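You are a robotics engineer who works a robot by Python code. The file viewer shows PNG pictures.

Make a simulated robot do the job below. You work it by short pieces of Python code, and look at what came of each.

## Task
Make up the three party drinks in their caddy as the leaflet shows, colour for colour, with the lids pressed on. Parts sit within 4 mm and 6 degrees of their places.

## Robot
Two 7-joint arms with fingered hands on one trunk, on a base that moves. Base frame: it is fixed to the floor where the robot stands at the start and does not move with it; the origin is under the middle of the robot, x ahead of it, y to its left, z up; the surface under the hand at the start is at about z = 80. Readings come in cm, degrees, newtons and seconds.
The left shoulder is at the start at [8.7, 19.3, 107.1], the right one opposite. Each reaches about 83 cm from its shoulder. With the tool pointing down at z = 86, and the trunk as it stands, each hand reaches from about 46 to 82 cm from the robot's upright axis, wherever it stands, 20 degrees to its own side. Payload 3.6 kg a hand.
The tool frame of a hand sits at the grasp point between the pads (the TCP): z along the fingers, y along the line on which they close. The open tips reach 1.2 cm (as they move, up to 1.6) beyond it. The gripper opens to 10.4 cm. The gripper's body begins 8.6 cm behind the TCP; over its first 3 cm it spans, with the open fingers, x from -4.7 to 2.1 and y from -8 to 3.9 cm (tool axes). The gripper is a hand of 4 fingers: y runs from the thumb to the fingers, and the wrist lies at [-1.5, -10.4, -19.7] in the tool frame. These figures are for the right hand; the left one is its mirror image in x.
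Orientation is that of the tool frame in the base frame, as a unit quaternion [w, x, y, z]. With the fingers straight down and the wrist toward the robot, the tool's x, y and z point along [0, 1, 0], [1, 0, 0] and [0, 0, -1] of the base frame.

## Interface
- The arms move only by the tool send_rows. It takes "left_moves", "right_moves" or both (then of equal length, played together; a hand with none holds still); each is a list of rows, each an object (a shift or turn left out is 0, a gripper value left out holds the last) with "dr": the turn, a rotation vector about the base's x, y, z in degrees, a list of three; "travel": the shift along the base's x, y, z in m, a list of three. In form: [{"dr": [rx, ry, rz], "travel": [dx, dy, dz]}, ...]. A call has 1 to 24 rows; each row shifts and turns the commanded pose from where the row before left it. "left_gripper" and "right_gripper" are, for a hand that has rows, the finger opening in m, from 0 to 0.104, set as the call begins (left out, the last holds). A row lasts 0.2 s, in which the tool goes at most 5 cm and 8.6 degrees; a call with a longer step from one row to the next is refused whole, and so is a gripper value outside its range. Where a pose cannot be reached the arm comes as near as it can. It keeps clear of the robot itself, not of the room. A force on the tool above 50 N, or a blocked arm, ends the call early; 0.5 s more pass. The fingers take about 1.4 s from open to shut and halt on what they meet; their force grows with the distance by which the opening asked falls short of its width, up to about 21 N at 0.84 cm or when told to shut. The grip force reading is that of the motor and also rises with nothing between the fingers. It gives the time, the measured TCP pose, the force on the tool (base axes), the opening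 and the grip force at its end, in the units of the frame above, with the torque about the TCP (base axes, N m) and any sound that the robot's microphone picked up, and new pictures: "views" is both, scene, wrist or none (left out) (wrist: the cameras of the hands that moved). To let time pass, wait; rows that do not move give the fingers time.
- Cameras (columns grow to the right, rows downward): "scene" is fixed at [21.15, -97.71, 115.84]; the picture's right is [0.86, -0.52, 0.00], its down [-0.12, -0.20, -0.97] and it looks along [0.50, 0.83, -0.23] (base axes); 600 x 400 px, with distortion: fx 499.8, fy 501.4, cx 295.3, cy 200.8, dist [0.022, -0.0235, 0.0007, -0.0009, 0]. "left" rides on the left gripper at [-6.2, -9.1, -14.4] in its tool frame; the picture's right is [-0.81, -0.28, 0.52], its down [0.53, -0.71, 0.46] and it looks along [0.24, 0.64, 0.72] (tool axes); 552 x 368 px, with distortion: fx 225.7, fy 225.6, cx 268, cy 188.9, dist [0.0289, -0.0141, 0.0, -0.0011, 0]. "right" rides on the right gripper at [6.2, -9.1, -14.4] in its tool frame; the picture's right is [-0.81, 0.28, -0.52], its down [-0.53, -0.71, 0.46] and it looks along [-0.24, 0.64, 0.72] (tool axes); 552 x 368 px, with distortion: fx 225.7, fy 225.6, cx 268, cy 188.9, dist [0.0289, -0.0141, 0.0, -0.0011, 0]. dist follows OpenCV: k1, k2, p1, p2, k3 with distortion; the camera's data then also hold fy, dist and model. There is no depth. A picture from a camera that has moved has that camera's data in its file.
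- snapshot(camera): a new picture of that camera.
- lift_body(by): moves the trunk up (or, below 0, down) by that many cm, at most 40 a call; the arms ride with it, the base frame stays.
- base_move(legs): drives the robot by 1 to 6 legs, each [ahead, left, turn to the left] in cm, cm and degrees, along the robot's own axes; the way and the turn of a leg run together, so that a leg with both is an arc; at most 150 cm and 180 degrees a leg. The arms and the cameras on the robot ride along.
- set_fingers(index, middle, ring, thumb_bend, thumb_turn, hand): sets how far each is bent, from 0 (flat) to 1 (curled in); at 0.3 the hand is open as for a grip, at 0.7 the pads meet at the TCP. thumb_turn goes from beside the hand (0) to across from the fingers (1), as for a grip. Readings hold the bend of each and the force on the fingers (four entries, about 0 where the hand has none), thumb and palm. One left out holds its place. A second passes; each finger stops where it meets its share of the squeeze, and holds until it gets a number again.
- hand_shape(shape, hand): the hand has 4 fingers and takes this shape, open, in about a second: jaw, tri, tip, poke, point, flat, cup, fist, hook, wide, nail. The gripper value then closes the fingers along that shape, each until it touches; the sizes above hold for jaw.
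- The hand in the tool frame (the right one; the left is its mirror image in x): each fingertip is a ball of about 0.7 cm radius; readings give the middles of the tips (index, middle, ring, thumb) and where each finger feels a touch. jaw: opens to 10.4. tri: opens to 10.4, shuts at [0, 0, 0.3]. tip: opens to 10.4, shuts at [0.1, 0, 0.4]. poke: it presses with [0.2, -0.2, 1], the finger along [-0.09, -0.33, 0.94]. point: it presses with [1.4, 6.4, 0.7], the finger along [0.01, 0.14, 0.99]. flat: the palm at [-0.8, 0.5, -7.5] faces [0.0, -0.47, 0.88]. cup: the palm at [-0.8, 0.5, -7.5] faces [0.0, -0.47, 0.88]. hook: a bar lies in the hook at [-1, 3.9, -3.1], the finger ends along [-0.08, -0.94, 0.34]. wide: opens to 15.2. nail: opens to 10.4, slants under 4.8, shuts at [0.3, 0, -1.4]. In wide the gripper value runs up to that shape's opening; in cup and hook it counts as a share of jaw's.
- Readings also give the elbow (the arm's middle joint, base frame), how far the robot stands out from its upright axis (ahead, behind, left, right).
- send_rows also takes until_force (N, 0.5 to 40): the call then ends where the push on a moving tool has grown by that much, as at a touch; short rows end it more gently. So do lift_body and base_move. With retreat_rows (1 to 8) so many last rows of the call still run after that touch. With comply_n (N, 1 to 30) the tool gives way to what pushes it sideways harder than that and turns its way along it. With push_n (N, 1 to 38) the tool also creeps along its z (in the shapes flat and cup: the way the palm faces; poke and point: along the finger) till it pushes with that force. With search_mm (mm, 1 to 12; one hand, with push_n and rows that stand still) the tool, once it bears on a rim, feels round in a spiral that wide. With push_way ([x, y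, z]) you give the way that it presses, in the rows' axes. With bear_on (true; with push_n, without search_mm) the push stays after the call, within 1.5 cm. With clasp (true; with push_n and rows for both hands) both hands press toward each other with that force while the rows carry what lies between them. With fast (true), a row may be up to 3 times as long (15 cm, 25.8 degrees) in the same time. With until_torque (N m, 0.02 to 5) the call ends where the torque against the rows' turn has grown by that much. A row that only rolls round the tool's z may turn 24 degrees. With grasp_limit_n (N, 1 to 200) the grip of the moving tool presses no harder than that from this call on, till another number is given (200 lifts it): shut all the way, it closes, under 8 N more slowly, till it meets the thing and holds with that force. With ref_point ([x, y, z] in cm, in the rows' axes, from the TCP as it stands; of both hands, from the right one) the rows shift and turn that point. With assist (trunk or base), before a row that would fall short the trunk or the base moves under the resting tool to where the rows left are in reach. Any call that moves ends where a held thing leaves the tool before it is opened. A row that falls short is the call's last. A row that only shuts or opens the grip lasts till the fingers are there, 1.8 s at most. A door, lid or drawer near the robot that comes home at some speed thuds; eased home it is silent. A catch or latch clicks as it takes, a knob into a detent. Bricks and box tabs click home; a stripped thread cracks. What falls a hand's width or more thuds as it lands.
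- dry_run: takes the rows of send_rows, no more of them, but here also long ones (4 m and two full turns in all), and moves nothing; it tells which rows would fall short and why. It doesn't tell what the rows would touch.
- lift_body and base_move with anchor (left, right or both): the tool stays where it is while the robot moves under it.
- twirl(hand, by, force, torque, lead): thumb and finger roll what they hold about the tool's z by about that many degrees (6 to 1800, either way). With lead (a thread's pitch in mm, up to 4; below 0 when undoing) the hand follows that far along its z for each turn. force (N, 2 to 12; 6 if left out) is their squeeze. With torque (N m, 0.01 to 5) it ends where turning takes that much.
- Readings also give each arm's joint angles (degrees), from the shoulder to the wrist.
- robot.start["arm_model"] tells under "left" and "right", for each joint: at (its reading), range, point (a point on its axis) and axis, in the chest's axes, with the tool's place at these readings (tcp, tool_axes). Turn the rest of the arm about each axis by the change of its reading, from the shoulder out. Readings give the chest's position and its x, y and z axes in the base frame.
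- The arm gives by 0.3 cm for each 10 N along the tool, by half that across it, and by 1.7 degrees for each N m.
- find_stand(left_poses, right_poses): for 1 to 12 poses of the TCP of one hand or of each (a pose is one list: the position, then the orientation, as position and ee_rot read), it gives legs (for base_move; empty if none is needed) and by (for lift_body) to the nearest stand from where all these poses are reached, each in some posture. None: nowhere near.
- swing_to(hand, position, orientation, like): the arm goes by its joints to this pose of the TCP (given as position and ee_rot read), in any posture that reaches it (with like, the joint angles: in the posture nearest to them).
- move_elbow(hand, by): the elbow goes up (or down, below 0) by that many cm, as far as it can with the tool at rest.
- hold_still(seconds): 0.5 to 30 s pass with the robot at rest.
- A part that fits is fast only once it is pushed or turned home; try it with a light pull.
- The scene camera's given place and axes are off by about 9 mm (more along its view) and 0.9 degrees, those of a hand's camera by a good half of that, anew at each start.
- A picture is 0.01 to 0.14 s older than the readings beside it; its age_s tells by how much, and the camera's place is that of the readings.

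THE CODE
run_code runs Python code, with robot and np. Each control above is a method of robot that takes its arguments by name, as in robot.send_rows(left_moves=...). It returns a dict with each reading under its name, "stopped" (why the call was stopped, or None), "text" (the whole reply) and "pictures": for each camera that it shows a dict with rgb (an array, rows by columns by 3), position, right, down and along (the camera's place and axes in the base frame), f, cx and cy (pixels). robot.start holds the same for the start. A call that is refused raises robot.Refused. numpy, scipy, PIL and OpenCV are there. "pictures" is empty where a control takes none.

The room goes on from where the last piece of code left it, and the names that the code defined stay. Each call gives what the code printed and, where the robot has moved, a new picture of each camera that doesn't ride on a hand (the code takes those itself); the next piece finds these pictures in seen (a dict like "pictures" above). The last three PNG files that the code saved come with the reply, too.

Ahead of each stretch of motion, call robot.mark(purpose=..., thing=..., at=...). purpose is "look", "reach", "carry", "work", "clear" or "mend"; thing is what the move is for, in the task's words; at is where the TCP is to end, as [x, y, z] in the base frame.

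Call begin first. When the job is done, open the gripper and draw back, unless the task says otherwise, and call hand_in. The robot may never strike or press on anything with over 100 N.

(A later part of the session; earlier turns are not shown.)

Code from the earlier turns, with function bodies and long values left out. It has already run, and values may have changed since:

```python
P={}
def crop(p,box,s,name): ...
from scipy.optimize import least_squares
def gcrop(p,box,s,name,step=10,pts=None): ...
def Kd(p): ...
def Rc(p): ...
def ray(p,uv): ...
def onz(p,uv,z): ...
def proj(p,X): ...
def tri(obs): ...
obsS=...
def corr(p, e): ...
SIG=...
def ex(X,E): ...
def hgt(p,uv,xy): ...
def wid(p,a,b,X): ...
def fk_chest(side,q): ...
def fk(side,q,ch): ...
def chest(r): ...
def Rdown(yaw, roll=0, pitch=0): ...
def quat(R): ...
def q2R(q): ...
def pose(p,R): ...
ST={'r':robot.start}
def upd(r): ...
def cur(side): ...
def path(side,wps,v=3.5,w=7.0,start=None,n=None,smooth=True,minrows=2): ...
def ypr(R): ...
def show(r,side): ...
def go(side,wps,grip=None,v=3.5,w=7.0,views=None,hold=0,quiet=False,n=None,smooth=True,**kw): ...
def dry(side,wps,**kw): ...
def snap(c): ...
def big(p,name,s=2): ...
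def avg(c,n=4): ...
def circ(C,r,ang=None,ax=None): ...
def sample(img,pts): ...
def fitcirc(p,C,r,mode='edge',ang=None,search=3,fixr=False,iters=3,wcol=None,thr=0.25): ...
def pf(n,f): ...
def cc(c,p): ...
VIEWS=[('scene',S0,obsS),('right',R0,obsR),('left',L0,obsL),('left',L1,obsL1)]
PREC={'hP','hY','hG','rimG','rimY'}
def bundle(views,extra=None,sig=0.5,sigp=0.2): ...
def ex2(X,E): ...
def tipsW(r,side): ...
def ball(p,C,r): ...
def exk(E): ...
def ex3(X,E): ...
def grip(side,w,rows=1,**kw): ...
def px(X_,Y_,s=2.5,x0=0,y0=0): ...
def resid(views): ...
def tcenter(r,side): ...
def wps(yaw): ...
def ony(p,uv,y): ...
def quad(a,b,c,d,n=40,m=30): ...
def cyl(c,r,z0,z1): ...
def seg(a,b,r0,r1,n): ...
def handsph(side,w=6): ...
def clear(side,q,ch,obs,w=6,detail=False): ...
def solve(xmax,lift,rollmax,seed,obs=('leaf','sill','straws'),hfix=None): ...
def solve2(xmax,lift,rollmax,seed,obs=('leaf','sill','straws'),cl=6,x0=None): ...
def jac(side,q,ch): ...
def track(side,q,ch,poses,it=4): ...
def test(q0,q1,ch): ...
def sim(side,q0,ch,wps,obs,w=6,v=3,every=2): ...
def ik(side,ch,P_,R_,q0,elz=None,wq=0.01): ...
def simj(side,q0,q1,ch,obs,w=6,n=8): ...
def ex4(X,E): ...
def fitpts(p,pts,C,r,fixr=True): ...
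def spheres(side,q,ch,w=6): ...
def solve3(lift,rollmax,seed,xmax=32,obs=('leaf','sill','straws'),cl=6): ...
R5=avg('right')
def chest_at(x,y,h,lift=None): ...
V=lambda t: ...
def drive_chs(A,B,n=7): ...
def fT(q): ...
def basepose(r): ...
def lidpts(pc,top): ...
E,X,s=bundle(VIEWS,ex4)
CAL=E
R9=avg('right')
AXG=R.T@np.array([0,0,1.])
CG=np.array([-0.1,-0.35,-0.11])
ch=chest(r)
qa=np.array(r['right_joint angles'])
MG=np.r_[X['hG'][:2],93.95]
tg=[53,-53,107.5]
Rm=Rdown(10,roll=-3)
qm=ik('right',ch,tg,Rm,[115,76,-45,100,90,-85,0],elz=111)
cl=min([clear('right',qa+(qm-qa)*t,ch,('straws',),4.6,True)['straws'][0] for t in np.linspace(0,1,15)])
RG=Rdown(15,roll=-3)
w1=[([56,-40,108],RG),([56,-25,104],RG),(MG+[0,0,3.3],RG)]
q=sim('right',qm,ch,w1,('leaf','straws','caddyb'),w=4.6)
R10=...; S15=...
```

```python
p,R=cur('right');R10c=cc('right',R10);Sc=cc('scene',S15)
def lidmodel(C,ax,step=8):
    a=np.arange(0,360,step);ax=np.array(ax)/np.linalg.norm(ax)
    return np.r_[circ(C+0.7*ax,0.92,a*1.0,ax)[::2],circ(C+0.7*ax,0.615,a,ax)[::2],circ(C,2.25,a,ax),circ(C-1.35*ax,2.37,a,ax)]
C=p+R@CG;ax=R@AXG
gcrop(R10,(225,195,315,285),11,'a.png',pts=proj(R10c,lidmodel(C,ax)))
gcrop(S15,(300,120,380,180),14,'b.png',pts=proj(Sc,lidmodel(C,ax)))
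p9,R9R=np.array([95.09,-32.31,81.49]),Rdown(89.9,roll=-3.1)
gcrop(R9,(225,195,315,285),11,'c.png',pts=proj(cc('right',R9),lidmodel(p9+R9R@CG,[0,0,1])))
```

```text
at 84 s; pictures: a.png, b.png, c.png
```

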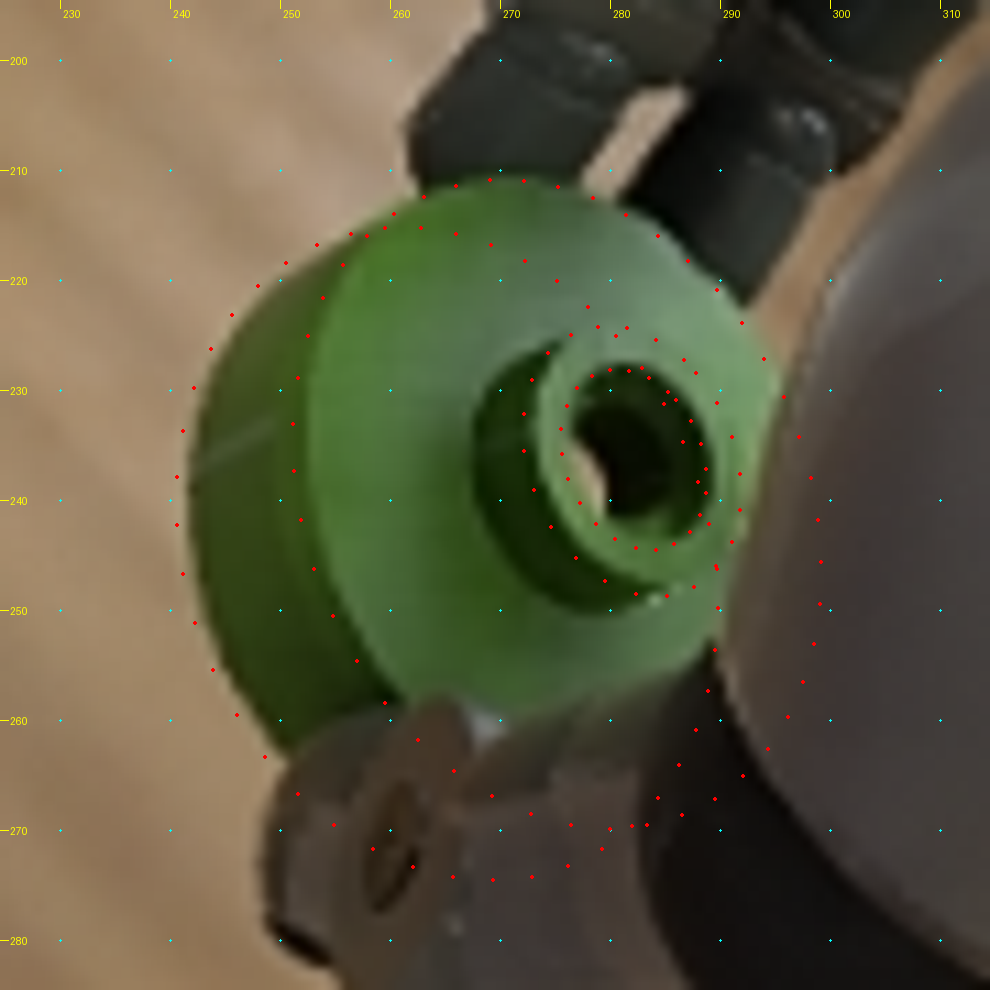

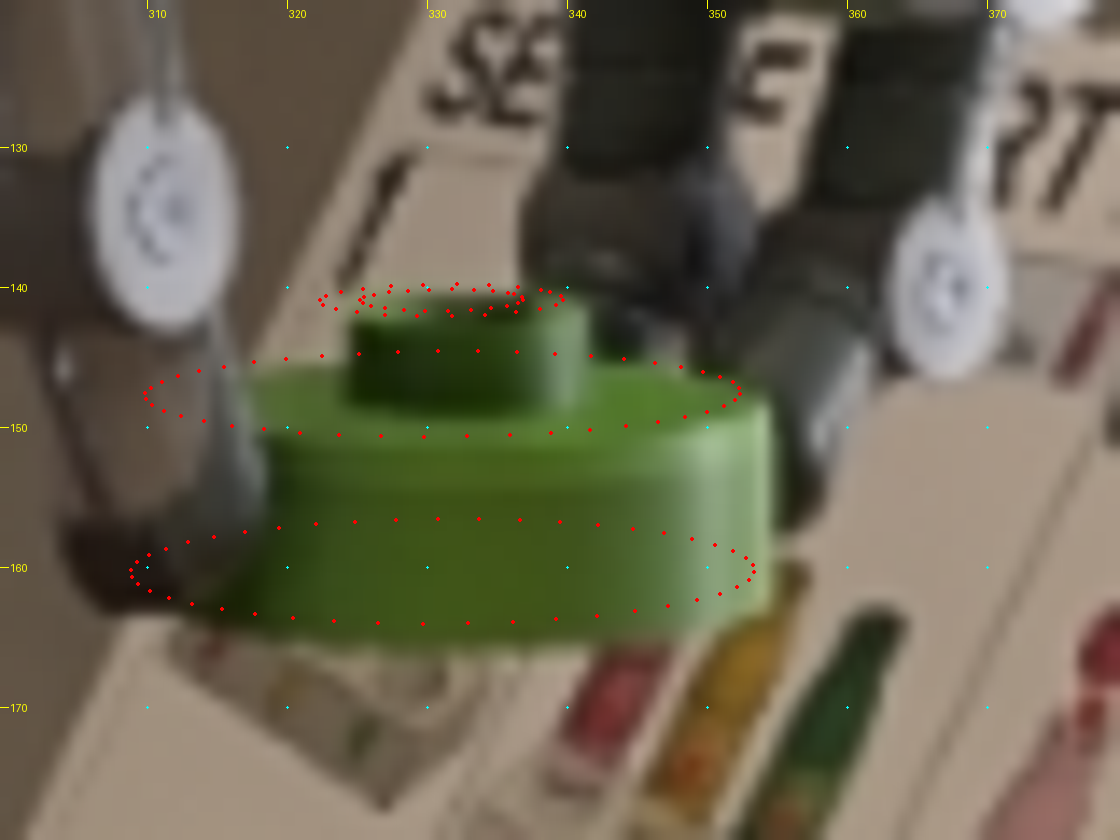

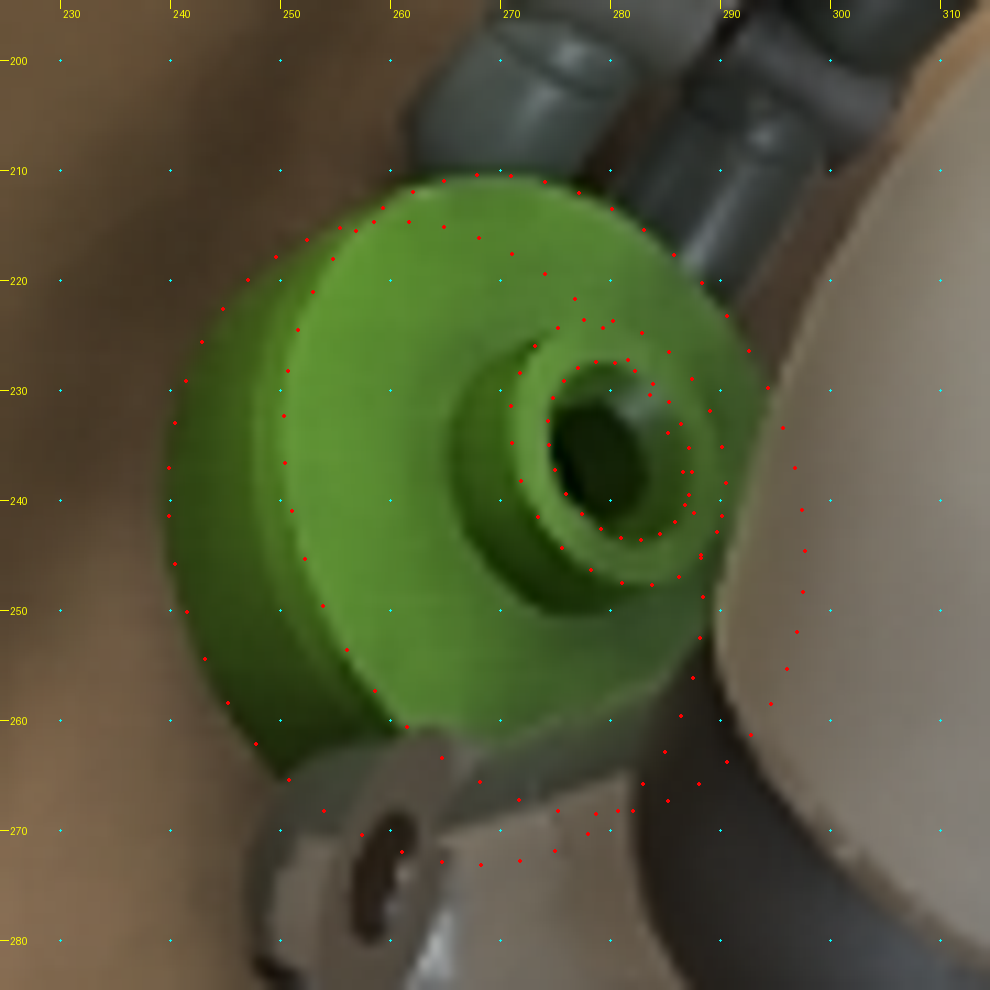

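```python
obsR10=dict(lBL=px(86,89),lBR=px(508,500),lTR=px(795,215),cBR=px(167,289),kBL=px(105,462),kFR=px(299,753),kBR=px(376,668),stB=px(33,347),stO=px(192,470),stP=px(338,588),bP=px(225,463),bO=px(308,526),bT=px(385,587))
for n in obsR10: print(n,proj(R10c,X[n])[0]-obsR10[n],end='; ')
VIEWS.append(('right',R10,obsR10))
CG=np.array([-0.22,-0.3,-0.11])
tg=np.r_[MG[:2]-(RG@CG)[:2],98.7]
robot.mark(purpose='carry',thing='green lid',at=[tg[0],tg[1],94.1])
r=go('right',[([56,-40,108],RG),([56,-25,104.5],RG),(tg,RG)],v=3.6)
R11=avg('right');R11c=cc('right',R11);S16=avg('scene');Sc=cc('scene',S16)
f=fitcirc(R11c,MG,1.83,'dark',search=4);pf('mG',f)
p,R=cur('right')
gcrop(R11,(190,195,310,295),9,'a.png',pts=np.r_[f['e'],proj(R11c,lidmodel(p+R@CG,R@AXG))])
gcrop(S16,(200,155,270,225),14,'b.png',pts=np.r_[proj(Sc,circ(MG,1.83)),proj(Sc,lidmodel(p+R@CG,R@AXG))])
big(R11,'c.png',2.5)
```

```text
lBL [-1.05 -1.61]; lBR [-0.01  0.6 ]; lTR [0.72 0.33]; cBR [-1.13 -0.3 ]; kBL [-0.38  0.3 ]; kFR [-1.14  0.72]; kBR [-0.4   1.24]; stB [-2.29 -0.52]; stO [-0.88  0.82]; stP [-0.25 -0.2 ]; bP [-1.36  0.7 ]; bO [-1.34  1.68]; bT [-1.75  0.56]; t 87.2 stopped None | pos [55.79, -18.68, 98.63] yaw,tilt (np.float64(15.1), np.float64(3.3)) F [0.4, 0.0, -0.3] T [0.02, -0.02, 0.01] w 3.65 gf 18.2
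   q [102.1, 39.2, -54.3, 124.1, 58.5, -95.5, 45.2] elbow [34.67, -45.03, 105.43] ff [7.0, 11.2, 0.0, 0.1, 16.7, 0.0] chest [14.73, -3.99, 113.18] base [8.79, -3.31, -9.4]
   tips [[0.9, 2.14, 0.31], [-0.91, 2.39, 0.31], [-2.54, -0.44, -6.59], [0.0, -3.0, 0.26]]
   right_touch [[0.63, 1.72, 0.38], [-0.8, 2.01, 0.36], None, [-0.14, -2.6, 0.29]]
   right joints allow a turn about the tool's z of [150.0, -200.0]
mG [ 55.59 -19.    93.95] r 1.812 uv [244.66 252.72] res 0.12 37
at 87 s; pictures: scene, a.png, b.png, c.png
```

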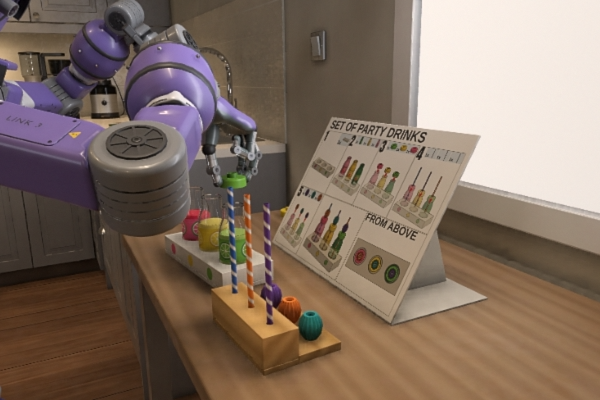

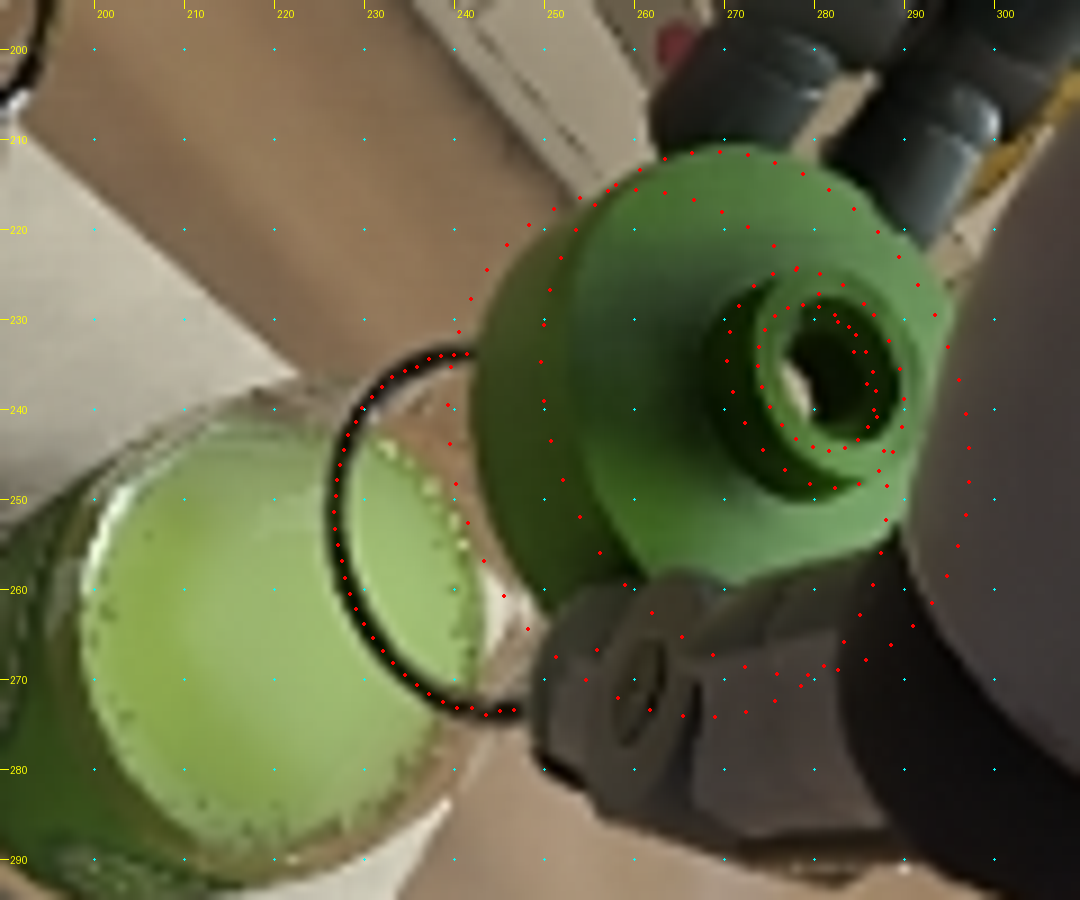

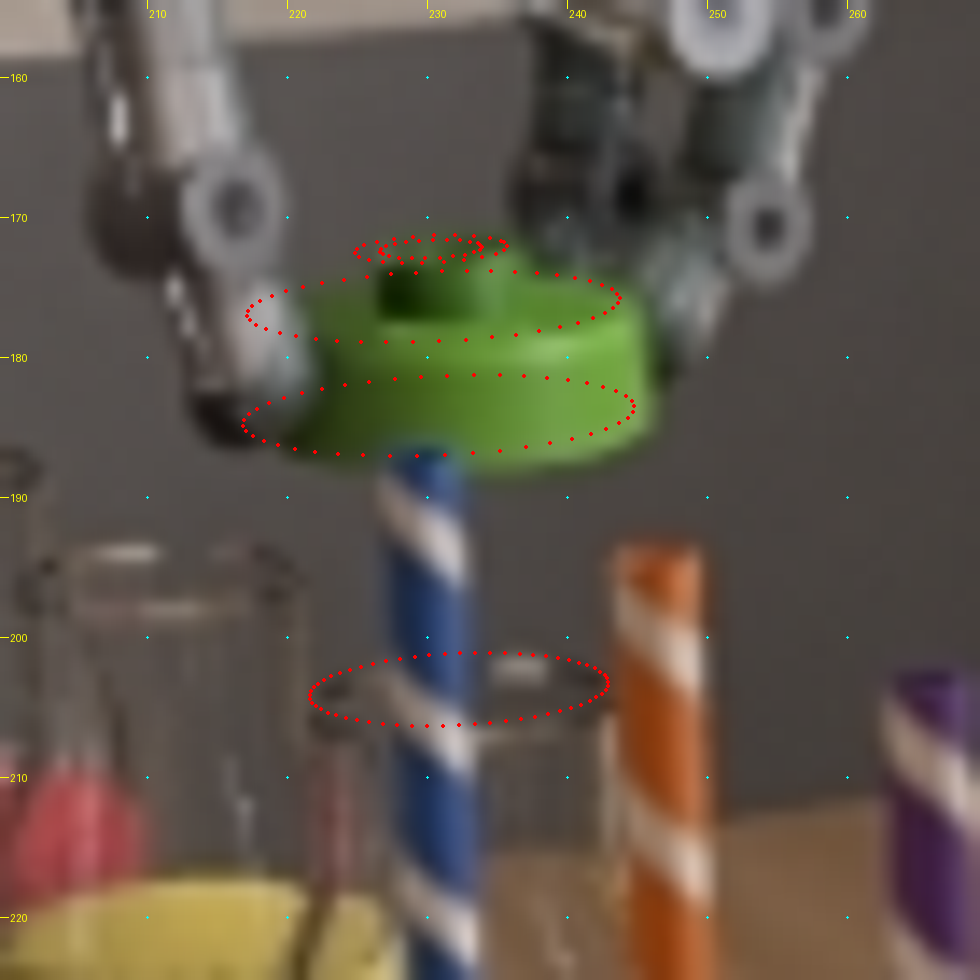

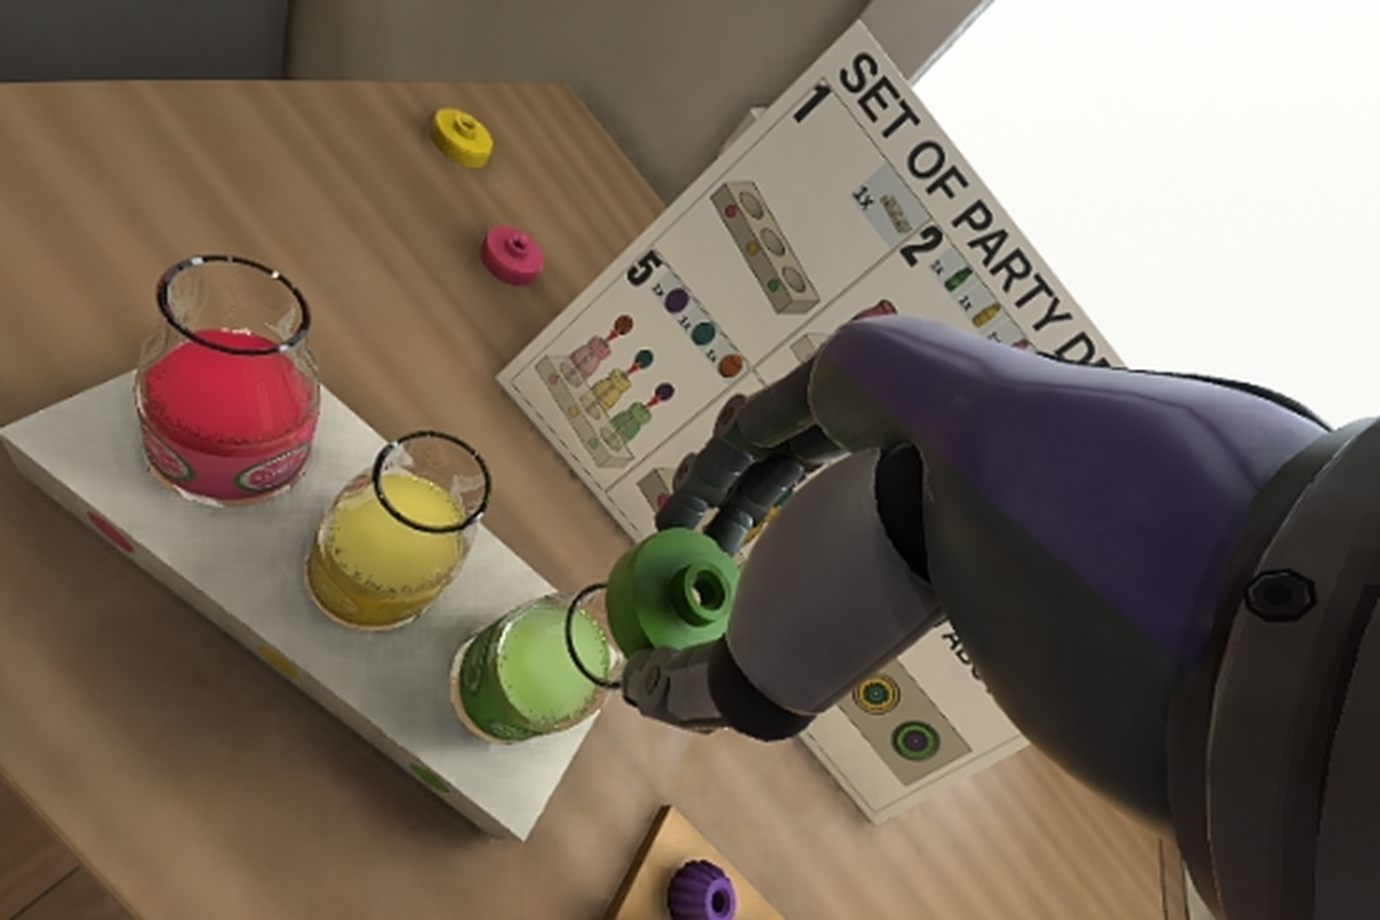

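```python
r0=robot.snapshot(camera='right');print([k for k in r0 if k!='pictures']);print(r0.get('right_position'),r0.get('right_ee_rot'),ST['r']['right_position'],ST['r']['right_ee_rot'])
def mount(side):
    p0=robot.start[side+'_position'];Rt=q2R(robot.start[side+'_ee_rot']);pic=P[side]
    return Rt.T@(np.array(pic['position'])-p0),Rt.T@Rc(pic)
print(mount('right'),mount('left'))
def toolpose(side,pic):
    t,Rm=mount(side);Rt=Rc(pic)@Rm.T;return np.array(pic['position'])-Rt@t,Rt
for nm,pic in [('R9',R9),('R10',R10),('R11',R11)]:
    pt,Rt=toolpose('right',pic);print(nm,pt,ypr(Rt))
fP=fitcirc(R11c,onz(R11c,px(234,304),93.95),1.83,'dark');pf('mP',fP)
fY=fitcirc(R11c,onz(R11c,px(432,481),93.95),1.83,'dark');pf('mY',fY)
fG=f
obsR11=dict(mP=tuple(fP['uv']),mY=tuple(fY['uv']),mG=tuple(fG['uv']),lidP=px(519,240),lidY=px(468,123),lBL=px(496,378),lTL=px(861,20),lBR=px(876,824),cFR=px(523,840),cFL=px(0,431),dP=px(111,532),dY=px(279,662),dG=px(430,777),bP=px(716,898))
for n in obsR11:
    if n in X: print(n,proj(R11c,X[n])[0]-obsR11[n],end='; ')
```

```text
['stopped', 'text', 'taken']
None None [55.79, -18.68, 98.63] [0.022, 0.608, 0.794, -0.018]
(array([  6.15,  -9.02, -14.32]), array([[-0.81, -0.53, -0.24],
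       [ 0.28, -0.71,  0.64],
       [-0.52,  0.46,  0.73]])) (array([ -6.25,  -9.17, -14.43]), array([[-0.81,  0.53,  0.24],
       [-0.28, -0.71,  0.64],
       [ 0.52,  0.46,  0.72]]))
R9 [ 95.02 -32.35  81.52] (np.float64(89.8), np.float64(3.4))
R10 [ 53.03 -52.94 107.4 ] (np.float64(10.0), np.float64(3.0))
R11 [ 55.87 -18.69  98.72] (np.float64(15.2), np.float64(3.3))
mP [54.29 -2.62 93.95] r 1.81 uv [ 94.28 121.38] res 0.11 56
mY [ 54.83 -10.72  93.95] r 1.812 uv [173.57 191.81] res 0.12 70
lidP [0.22 2.11]; lidY [-0.    1.19]; lBL [-0.21  0.55]; lTL [-1.06  1.24]; lBR [-2.23 -0.38]; cFR [0.4  0.36]; cFL [-0.81  0.71]; dP [0.26 0.89]; dY [0.46 0.58]; dG [-0.17  0.46]; bP [1.14 0.8 ];
at 87 s; pictures: none, as the robot has not moved
```

```python
R5obs=dict(mP=(249.92,249.8),mY=(293.85,341.93),cFL=px(387,633),cBL=px(573,559),dP=px(419,740))
VIEWS+= [('right',R5,R5obs),('right',R11,obsR11)];PREC|={'mP','mY','mG'}
import inspect
def bundle(views,extra=None,sig=0.55,sigp=0.2):
    cnt={}
    for c,p,ob in views:
        for n in ob: cnt[n]=cnt.get(n,0)+1
    names=sorted(n for n in cnt if cnt[n]>1)
    X0=[X[n] if n in X else tri([(cc(c,p),ob[n]) for c,p,ob in views if n in ob])[0] for n in names]
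    cams=['scene','left','right'];nv=len(views)
    sv=np.array([.08,.08,.08,.14,.14,.14])
    def f(x):
        E={c:x[6*i:6*i+6] for i,c in enumerate(cams)};V_=x[18:18+6*nv].reshape(-1,6);X=dict(zip(names,x[18+6*nv:].reshape(-1,3)))
        r=[E[c]/SIG[c] for c in cams]
        for (c,p,ob),v in zip(views,V_):
            ns=[n for n in ob if n in X]
            r.append(v/(sv if c!='scene' else sv*0.01))
            sg=np.array([sigp if n in PREC else sig for n in ns])[:,None]
            r.append(((proj(corr(p,E[c]+v),[X[n] for n in ns])-np.array([ob[n] for n in ns]))/sg).ravel())
        if extra: r.append(np.array(extra(X,E)))
        return np.concatenate(r)
    s=least_squares(f,np.r_[np.concatenate([CAL[c] for c in cams]),np.zeros(6*nv),np.ravel(X0)],loss='soft_l1',max_nfev=25)
    return {c:s.x[6*i:6*i+6] for i,c in enumerate(cams)},dict(zip(names,s.x[18+6*nv:].reshape(-1,3))),s
obsS['mG']=(232.6,204.5);obsS['mY']=(211.7,196.0)
def ex5(X,E): return ex4(X,E)+[(X[n][2]-X['rimG'][2]-1.14)/0.05 for n in ('mP','mY','mG')]
E,X,s=bundle(VIEWS,ex5);CAL=E;print(E,np.sqrt(np.mean(s.fun**2)))
for n in ['hP','hY','hG','mP','mY','mG','lidP','lidY','lidG','stB','stO','stP','bP','bO','bT']: print(n,X[n])
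R11c=cc('right',R11)
fG=fitcirc(R11c,X['mG'],1.83,'dark');pf('mG',fG)
for z in (99.3,99.45):
    fs=fitcirc(R11c,onz(R11c,(282.5,235.5),z),0.615,'edge',wcol=[0.5,1,0.5],search=2);pf('sink',fs)
    ft=fitcirc(R11c,fs['C']-[0,0,0.7],2.25,'edge',search=2,ang=np.arange(-20,140,4));pf('top',ft)
print('offset',fs['C']-fG['C'])
Sc=cc('scene',S16);print('scene lid',hgt(Sc,(231.7,172.8),fs['C']),hgt(Sc,(231.7,188.5),fs['C'][:2]-2.37*np.array([0.4,0.92])),'rim',hgt(Sc,(232.6,204.5),fG['C']))
```

```text
{'scene': array([ 0.67,  0.36,  1.64, -0.53, -0.49,  0.87]), 'left': array([0.19, 0.06, 0.18, 0.03, 0.31, 0.19]), 'right': array([-0.35, -0.08,  0.09,  0.15, -0.02, -0.43])} 0.6324797734333267
hP [54.38 -2.65 83.97]
hY [ 54.98 -10.81  83.98]
hG [ 55.63 -18.97  83.98]
mP [54.37 -2.62 93.85]
mY [ 54.91 -10.79  93.85]
mG [ 55.66 -19.09  93.87]
lidP [79.9   2.34 82.09]
lidY [85.05 13.06 82.09]
lidG [ 95.21 -32.11  82.17]
stB [ 48.84 -34.25 100.49]
stO [ 48.85 -39.66 100.59]
stP [ 48.81 -45.17 100.57]
bP [ 54.83 -34.16  84.54]
bO [ 54.84 -39.76  84.58]
bT [ 54.91 -45.1   84.57]
mG [ 55.66 -19.05  93.87] r 1.817 uv [244.67 252.72] res 0.12 37
sink [ 55.96 -19.22  99.3 ] r 0.618 uv [283.23 235.56] res 0.2 72
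top [ 55.71 -19.29  98.6 ] r 2.507 uv [276.9  240.84] res 0.14 28
sink [ 55.84 -19.16  99.45] r 0.612 uv [283.21 235.56] res 0.2 72
top [ 55.61 -19.21  98.75] r 2.458 uv [276.76 240.51] res 0.15 27
offset [ 0.18 -0.11  5.58]
scene lid [ 55.75 -19.12  99.4 ] [ 54.7  -21.26  97.2 ] rim [ 55.66 -19.05  93.85]
at 87 s; pictures: none, as the robot has not moved
```

```python
p,R=cur('right');d=np.array([-0.15,0.11,0])
r=go('right',[(p+d+[0,0,-2.4],None)],v=1.2,quiet=True)
p1,_=cur('right');print(p1-p)
r=go('right',[(p1+[0,0,-2.4],None)],v=0.25,until_force=3)
print(cur('right')[0]-p)
R12=avg('right');S17=avg('scene')
gcrop(R12,(190,195,310,295),9,'a.png');gcrop(S17,(200,175,270,245),14,'b.png')
```

```text
[ 0.16  0.16 -2.45]
t 91.1 stopped None | pos [55.87, -18.54, 93.87] yaw,tilt (np.float64(15.0), np.float64(3.2)) F [-0.3, -0.1, 1.1] T [-0.03, 0.05, -0.01] w 3.65 gf 17.8
   q [95.9, 40.6, -57.2, 125.6, 52.0, -91.1, 45.5] elbow [33.46, -45.26, 102.57] ff [7.1, 11.8, 0.1, 0.1, 17.1, 0.0] chest [14.72, -3.98, 113.18] base [8.79, -3.31, -9.4]
   tips [[0.9, 2.14, 0.31], [-0.89, 2.38, 0.31], [-2.54, -0.44, -6.59], [0.0, -3.0, 0.26]]
   right_touch [[0.6, 1.81, 0.38], [-0.85, 2.05, 0.22], None, [-0.01, -2.58, 0.21]]
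   right joints allow a turn about the tool's z of [150.0, -210.0]
[ 0.08  0.14 -4.76]
at 91 s; pictures: scene, a.png, b.png
```

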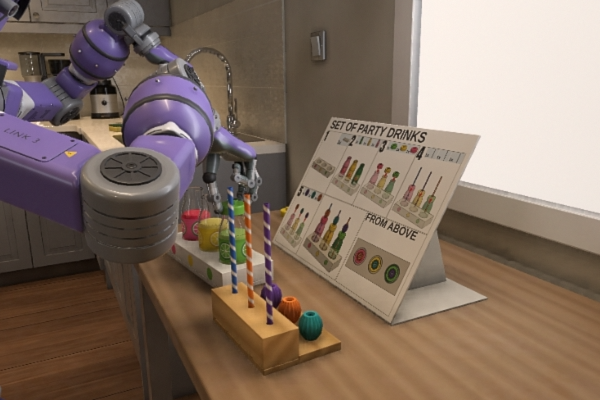

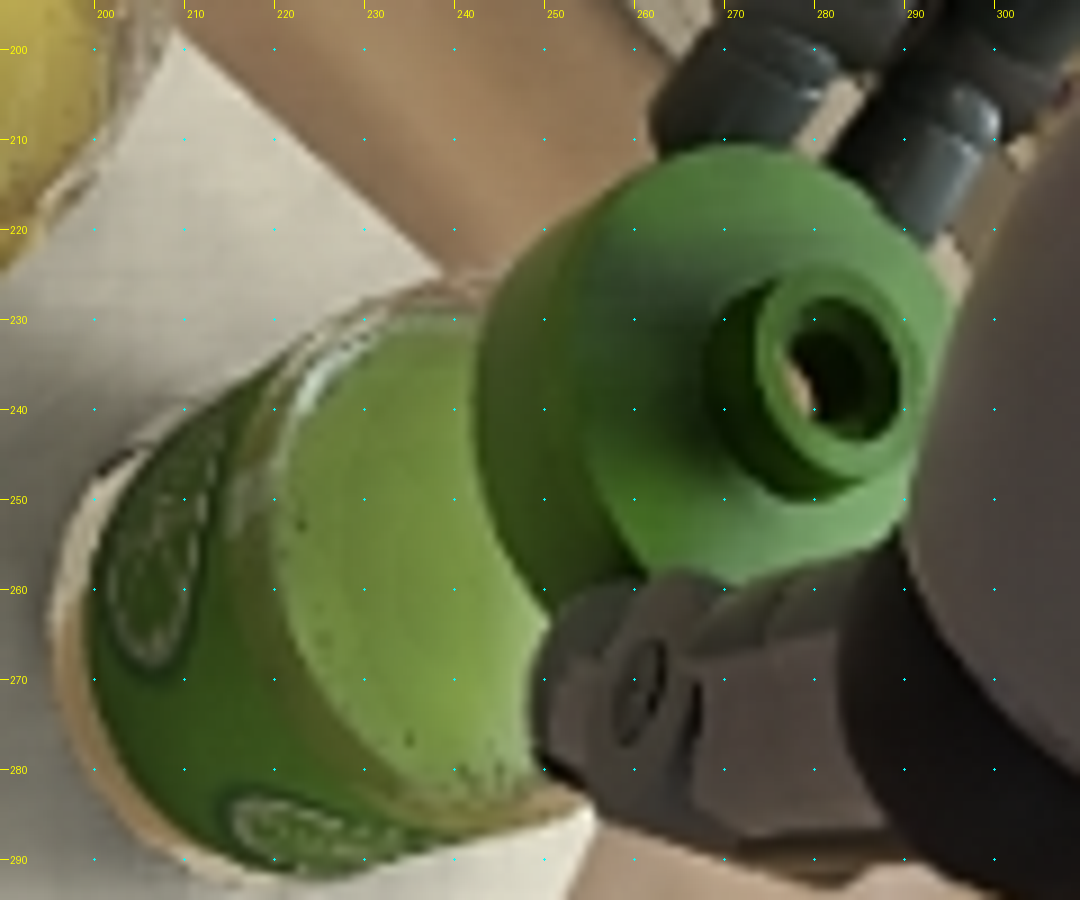

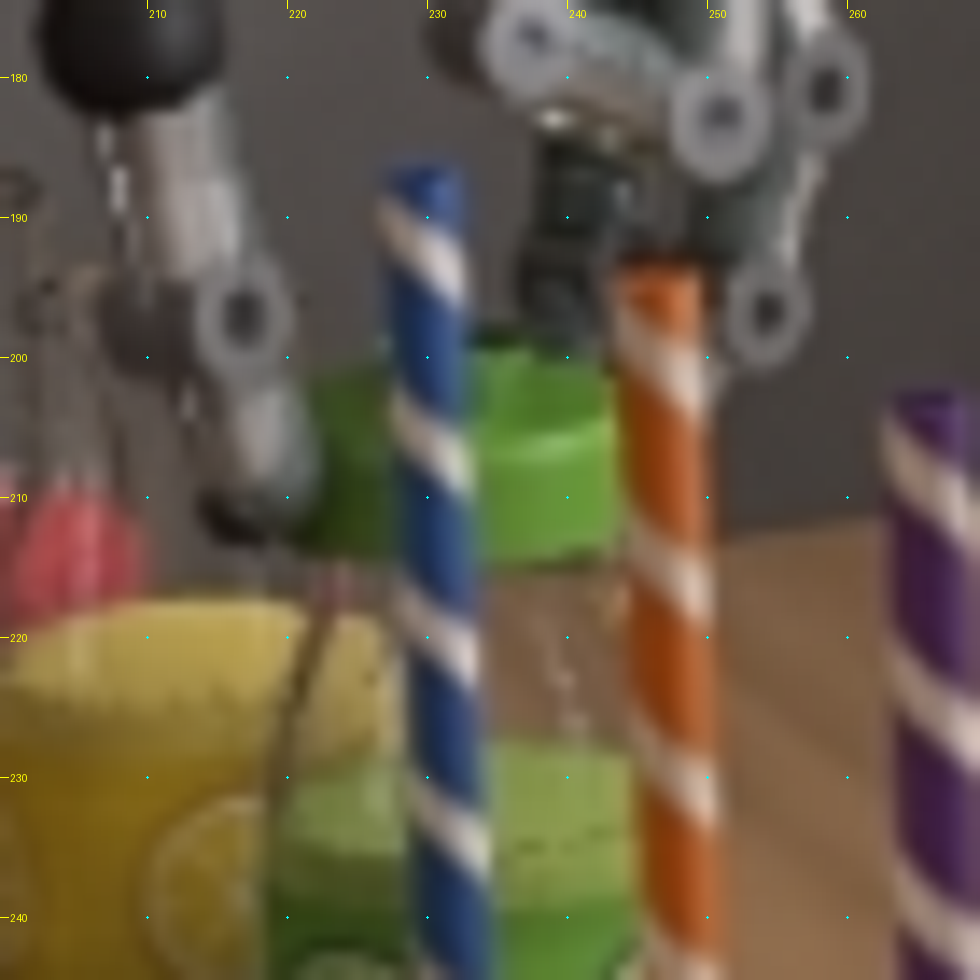

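```python
robot.mark(purpose='work',thing='green lid',at=[55.87,-18.55,93.6])
r=upd(robot.send_rows(right_moves=[{'travel':[0,0,0]}]*5,push_n=15,push_way=[0,0,-1]));show(r,'right');print(r['text'][:300])
R13=avg('right');S18=avg('scene')
gcrop(R13,(190,195,310,295),9,'a.png');gcrop(S18,(200,175,270,245),14,'b.png')
```

```text
t 92.2 stopped None | pos [55.84, -18.54, 93.77] yaw,tilt (np.float64(15.2), np.float64(3.1)) F [0.8, -0.9, 13.3] T [-0.01, 0.08, -0.02] w 3.72 gf 17.7
   q [95.5, 40.6, -57.2, 125.6, 51.6, -90.6, 45.4] elbow [33.46, -45.41, 102.44] ff [8.1, 13.2, 0.0, 0.1, 18.3, 0.0] chest [14.62, -3.89, 113.12] base [8.79, -3.31, -9.4]
   tips [[0.79, 2.14, 0.47], [-0.84, 2.23, 0.18], [-2.54, -0.44, -6.59], [0.0, -3.0, 0.26]]
   left_mean force [-0.15, -0.13, 0.22]
   right_mean force [0.15, -0.76, 11.02]
   right_touch [[0.58, 1.83, 0.45], [-0.74, 2.05, 0.27], None, [-0.11, -2.65, 0.3]]
   right joints allow a turn about the tool's z of [120.0, -210.0]
   heard snap
time: 92.2
left_position: [60.25, 20.82, 109.07]
left_ee_rot: [0.002, 0.766, 0.643, 0.0]
left_wrist_force: [-0.5, -0.8, 0.4]
left_mean force: [-0.15, -0.13, 0.22]
left_wrist_torque: [0.01, 0.01, 0.0]
left_grip_width: 5.79
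left_grip_force: 0.0
left_shape: tri
left_bend: [0.48, 0.48, 0.95, 0.48, 1.0]
at 92 s; pictures: scene, a.png, b.png
```

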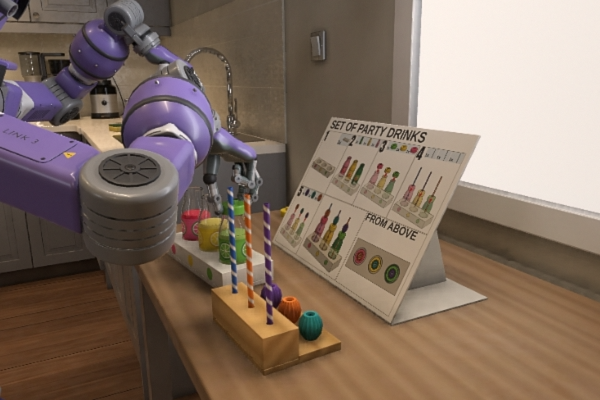

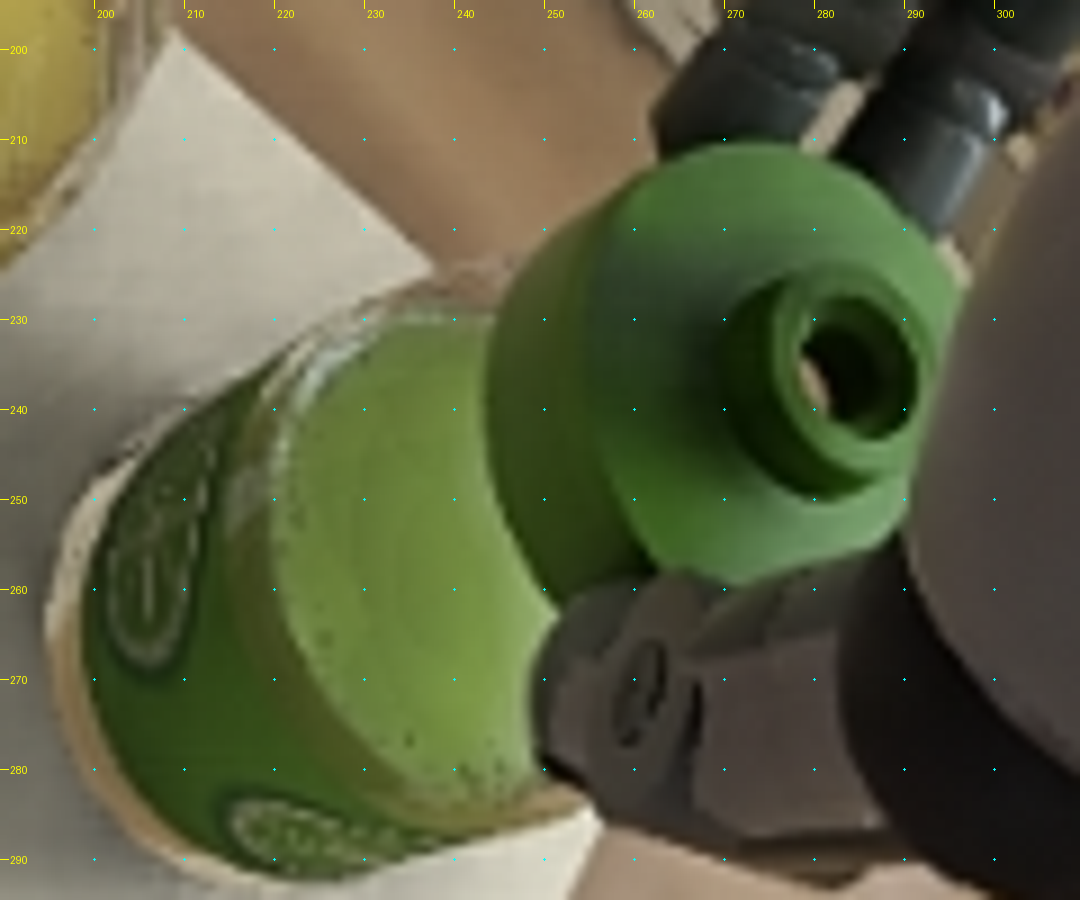

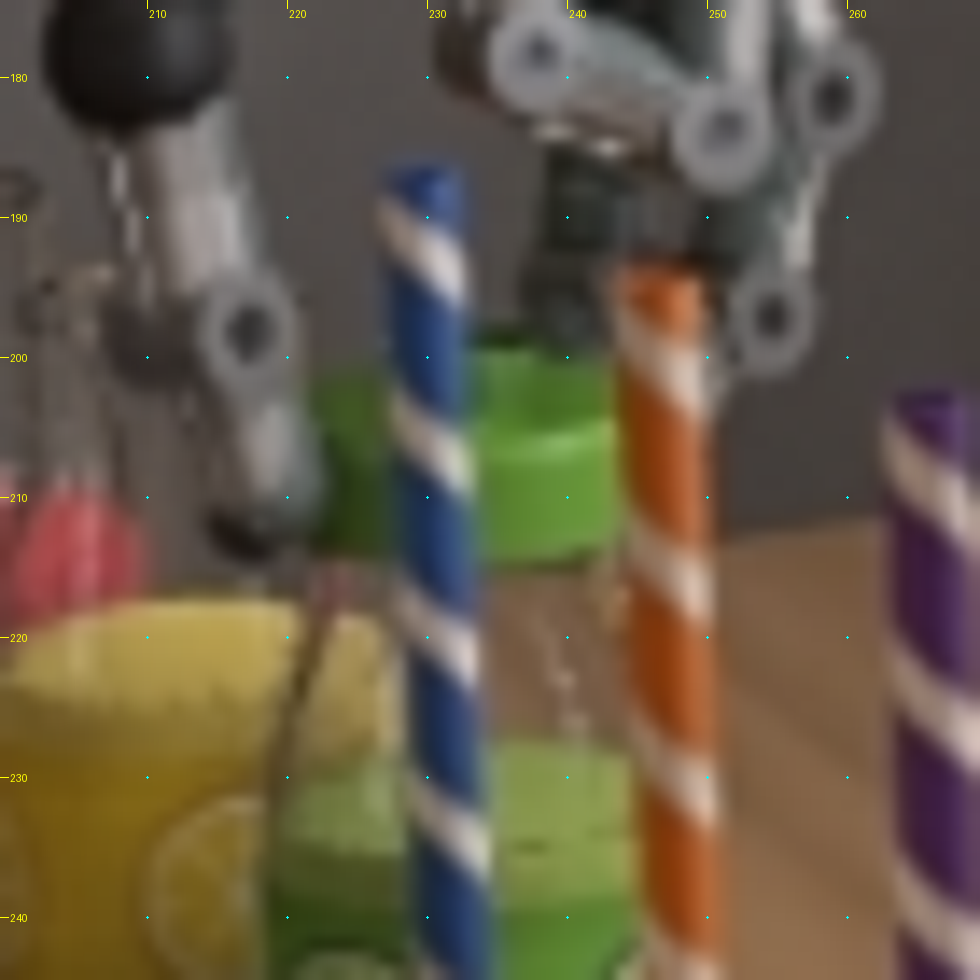

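```python
def go2(wl,wr,gl=None,gr=None,v=3.5,w=7.0,**kw):
    n=max(len(path('left',wl,v,w)[0]),len(path('right',wr,v,w)[0]))
    a=dict(left_moves=path('left',wl,v,w,n=n)[0],right_moves=path('right',wr,v,w,n=n)[0])
    if gl is not None:a['left_gripper']=gl/100
    if gr is not None:a['right_gripper']=gr/100
    r=upd(robot.send_rows(**a,**kw));show(r,'left');show(r,'right');return r
robot.mark(purpose='clear',thing='green lid',at=[49,-34,106])
r=grip('right',6.2)
p,R=cur('right');ch=chest(r)
LY=X['lidY'].copy()
wl=[([76,15.5,96],Rdown(-8)),([LY[0]-0.3,LY[1],85.5],Rdown(-5))]
wr=[(p+[0,0,4.5],None),([53.5,-23,105],Rdown(15)),([49,-33.5,106],Rdown(15))]
dry('left',wl+[([LY[0],LY[1],81.3],None),([LY[0],LY[1],86],None),([68,3,98],Rdown(-20)),([55,-10.8,99],Rdown(-30)),([55,-10.8,93.8],None)])
q=sim('left',r['left_joint angles'],ch,wl,('leaf','caddyb'),every=4)
q=sim('right',r['right_joint angles'],ch,wr,('straws',),every=2)
```

```text
t 94.7 stopped None | pos [55.85, -18.6, 93.85] yaw,tilt (np.float64(15.1), np.float64(3.2)) F [-0.1, -0.9, 0.4] T [0.01, 0.0, 0.01] w 6.16 gf 0.1
   q [95.6, 40.7, -57.1, 125.7, 51.7, -90.9, 45.4] elbow [33.46, -45.41, 102.44] ff [0.0, 0.0, 0.0, 0.1, 0.0, 0.0] chest [14.85, -3.96, 113.08] base [8.79, -3.31, -9.4]
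   tips [[0.89, 3.74, 0.37], [-0.86, 3.77, 0.41], [-2.53, -0.71, -5.62], [-0.01, -3.94, 0.2]]
   left_mean force [-0.13, 0.03, -0.04]
   right_mean force [-0.33, -0.23, 0.35]
   right joints allow a turn about the tool's z of [150.0, -210.0]
24 every row is in reach
left fingertips at the last pose, as now bent (base frame): [[57.6, -13.2, 93.4], [58.5, -11.9, 93.4], [55.6, -8.3, 99.3], [51.8, -8.9, 93.5]]
0 [ 60.  21. 109.] err 0.0 [ 100.   71.  -29.  118.   77. -100.   36.] el [ 36.  41. 110.] {'leaf': (31.1, 0), 'caddyb': (24.7, 0), 'table': (22.5, 31)}
4 [ 68.  18. 103.] err 0.0 [ 97.  60. -37. 107.  63. -93.  33.] el [ 40.  38. 107.] {'leaf': (23.6, 0), 'caddyb': (21.8, 21), 'table': (20.7, 22)}
8 [77. 15. 95.] err 0.0 [ 95.  48. -44.  89.  52. -82.  28.] el [ 44.  33. 104.] {'leaf': (18.8, 3), 'caddyb': (18.8, 35), 'table': (15.4, 0)}
12 [84. 13. 87.] err 0.0 [ 96.  35. -49.  63.  45. -67.  23.] el [ 47.  26. 102.] {'leaf': (12.7, 35), 'caddyb': (18.1, 47), 'table': (6.6, 0)}
13 [85. 13. 86.] err 0.0 [ 96.  33. -49.  59.  45. -65.  22.] el [ 47.  25. 102.] {'leaf': (12.0, 35), 'caddyb': (17.6, 47), 'table': (5.6, 0)}
0 [ 56. -19.  94.] err 0.0 [ 96.  41. -57. 126.  52. -91.  45.] el [ 33. -45. 102.] {'straws': (3.9, 46), 'table': (13.8, 0)}
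2 [ 56. -19.  98.] err 0.0 [101.  39. -54. 125.  57. -95.  45.] el [ 35. -45. 105.] {'straws': (6.0, 46), 'table': (18.0, 0)}
4 [ 55. -21. 103.] err 0.0 [106.  42. -48. 124.  67. -99.  44.] el [ 34. -46. 107.] {'straws': (9.4, 44), 'table': (20.8, 22)}
6 [ 53. -24. 105.] err 0.0 [105.  49. -42. 125.  74. -98.  40.] el [ 31. -49. 108.] {'straws': (8.6, 21), 'table': (21.6, 22)}
8 [ 51. -29. 106.] err 0.0 [102.  59. -37. 126.  80. -96.  34.] el [ 26. -51. 108.] {'straws': (5.5, 21), 'table': (22.0, 22)}
10 [ 49. -33. 106.] err 0.0 [ 98.  68. -32. 126.  86. -92.  27.] el [ 22. -53. 109.] {'straws': (5.1, 21), 'table': (22.5, 34)}
at 95 s; pictures: scene
```

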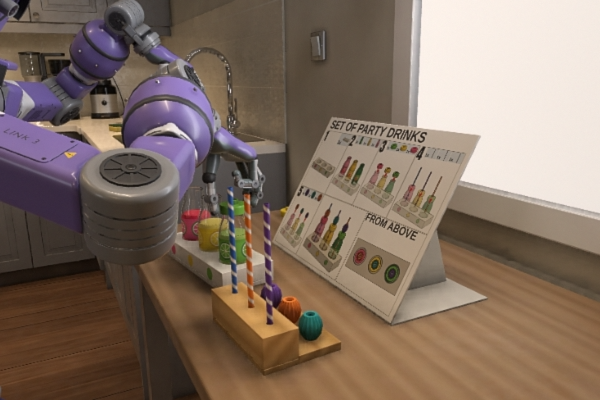

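```python
robot.mark(purpose='reach',thing='yellow lid',at=[LY[0],LY[1],81.35])
r=go2(wl,wr,gl=6.5,v=3.4)
L10=avg('left');L10c=cc('left',L10);R14=avg('right')
fs=fitcirc(L10c,X['lidY'],0.615,'edge',wcol=[0.7,0.7,0.2],search=2);pf('sink',fs)
ft=fitcirc(L10c,X['lidY']-[0,0,0.7],2.25,'edge',wcol=[-1,-1,0],search=2.5);pf('top',ft)
gcrop(L10,(240,200,350,300),9,'a.png',pts=np.r_[fs['e'],ft['e']]);big(R14,'b.png',2.5)
```

```text
t 97.6 stopped None | pos [84.69, 13.09, 85.43] yaw,tilt (np.float64(-5.1), np.float64(0.0)) F [0.4, -0.3, 0.2] T [0.0, 0.0, 0.0] w 6.51 gf 0.1
   q [95.8, 32.6, -48.2, 58.7, 44.3, -65.2, 21.3] elbow [47.41, 25.09, 101.86] ff [0.0, 0.0, 0.0, 0.0, 0.0, 0.0] chest [14.87, -3.93, 112.95] base [8.78, -3.3, -9.3]
   tips [[-0.75, 3.9, 0.39], [0.8, 4.02, 0.37], [2.57, -0.73, -5.45], [0.0, -3.99, 0.31]]
   left joints allow a turn about the tool's z of [40.0, -60.0]
   right joints allow a turn about the tool's z of [150.0, -190.0]
t 97.6 stopped None | pos [48.9, -33.48, 105.24] yaw,tilt (np.float64(15.1), np.float64(0.4)) F [0.2, 0.3, -0.4] T [0.02, 0.05, 0.02] w 6.16 gf 0.1
   q [96.9, 68.1, -32.6, 126.2, 85.0, -90.9, 27.3] elbow [21.32, -53.38, 108.41] ff [0.0, 0.0, 0.0, 0.0, 0.0, 0.0] chest [14.87, -3.93, 112.95] base [8.78, -3.3, -9.3]
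   tips [[0.89, 3.74, 0.37], [-0.86, 3.77, 0.41], [-2.52, -0.73, -5.46], [-0.01, -3.94, 0.2]]
   left joints allow a turn about the tool's z of [40.0, -60.0]
   right joints allow a turn about the tool's z of [150.0, -190.0]
sink [85.12 13.14 82.09] r 0.408 uv [281.44 239.08] res 0.19 72
top [85.25 13.25 81.39] r 2.299 uv [283.47 240.72] res 0.1 72
at 98 s; pictures: scene, a.png, b.png
```

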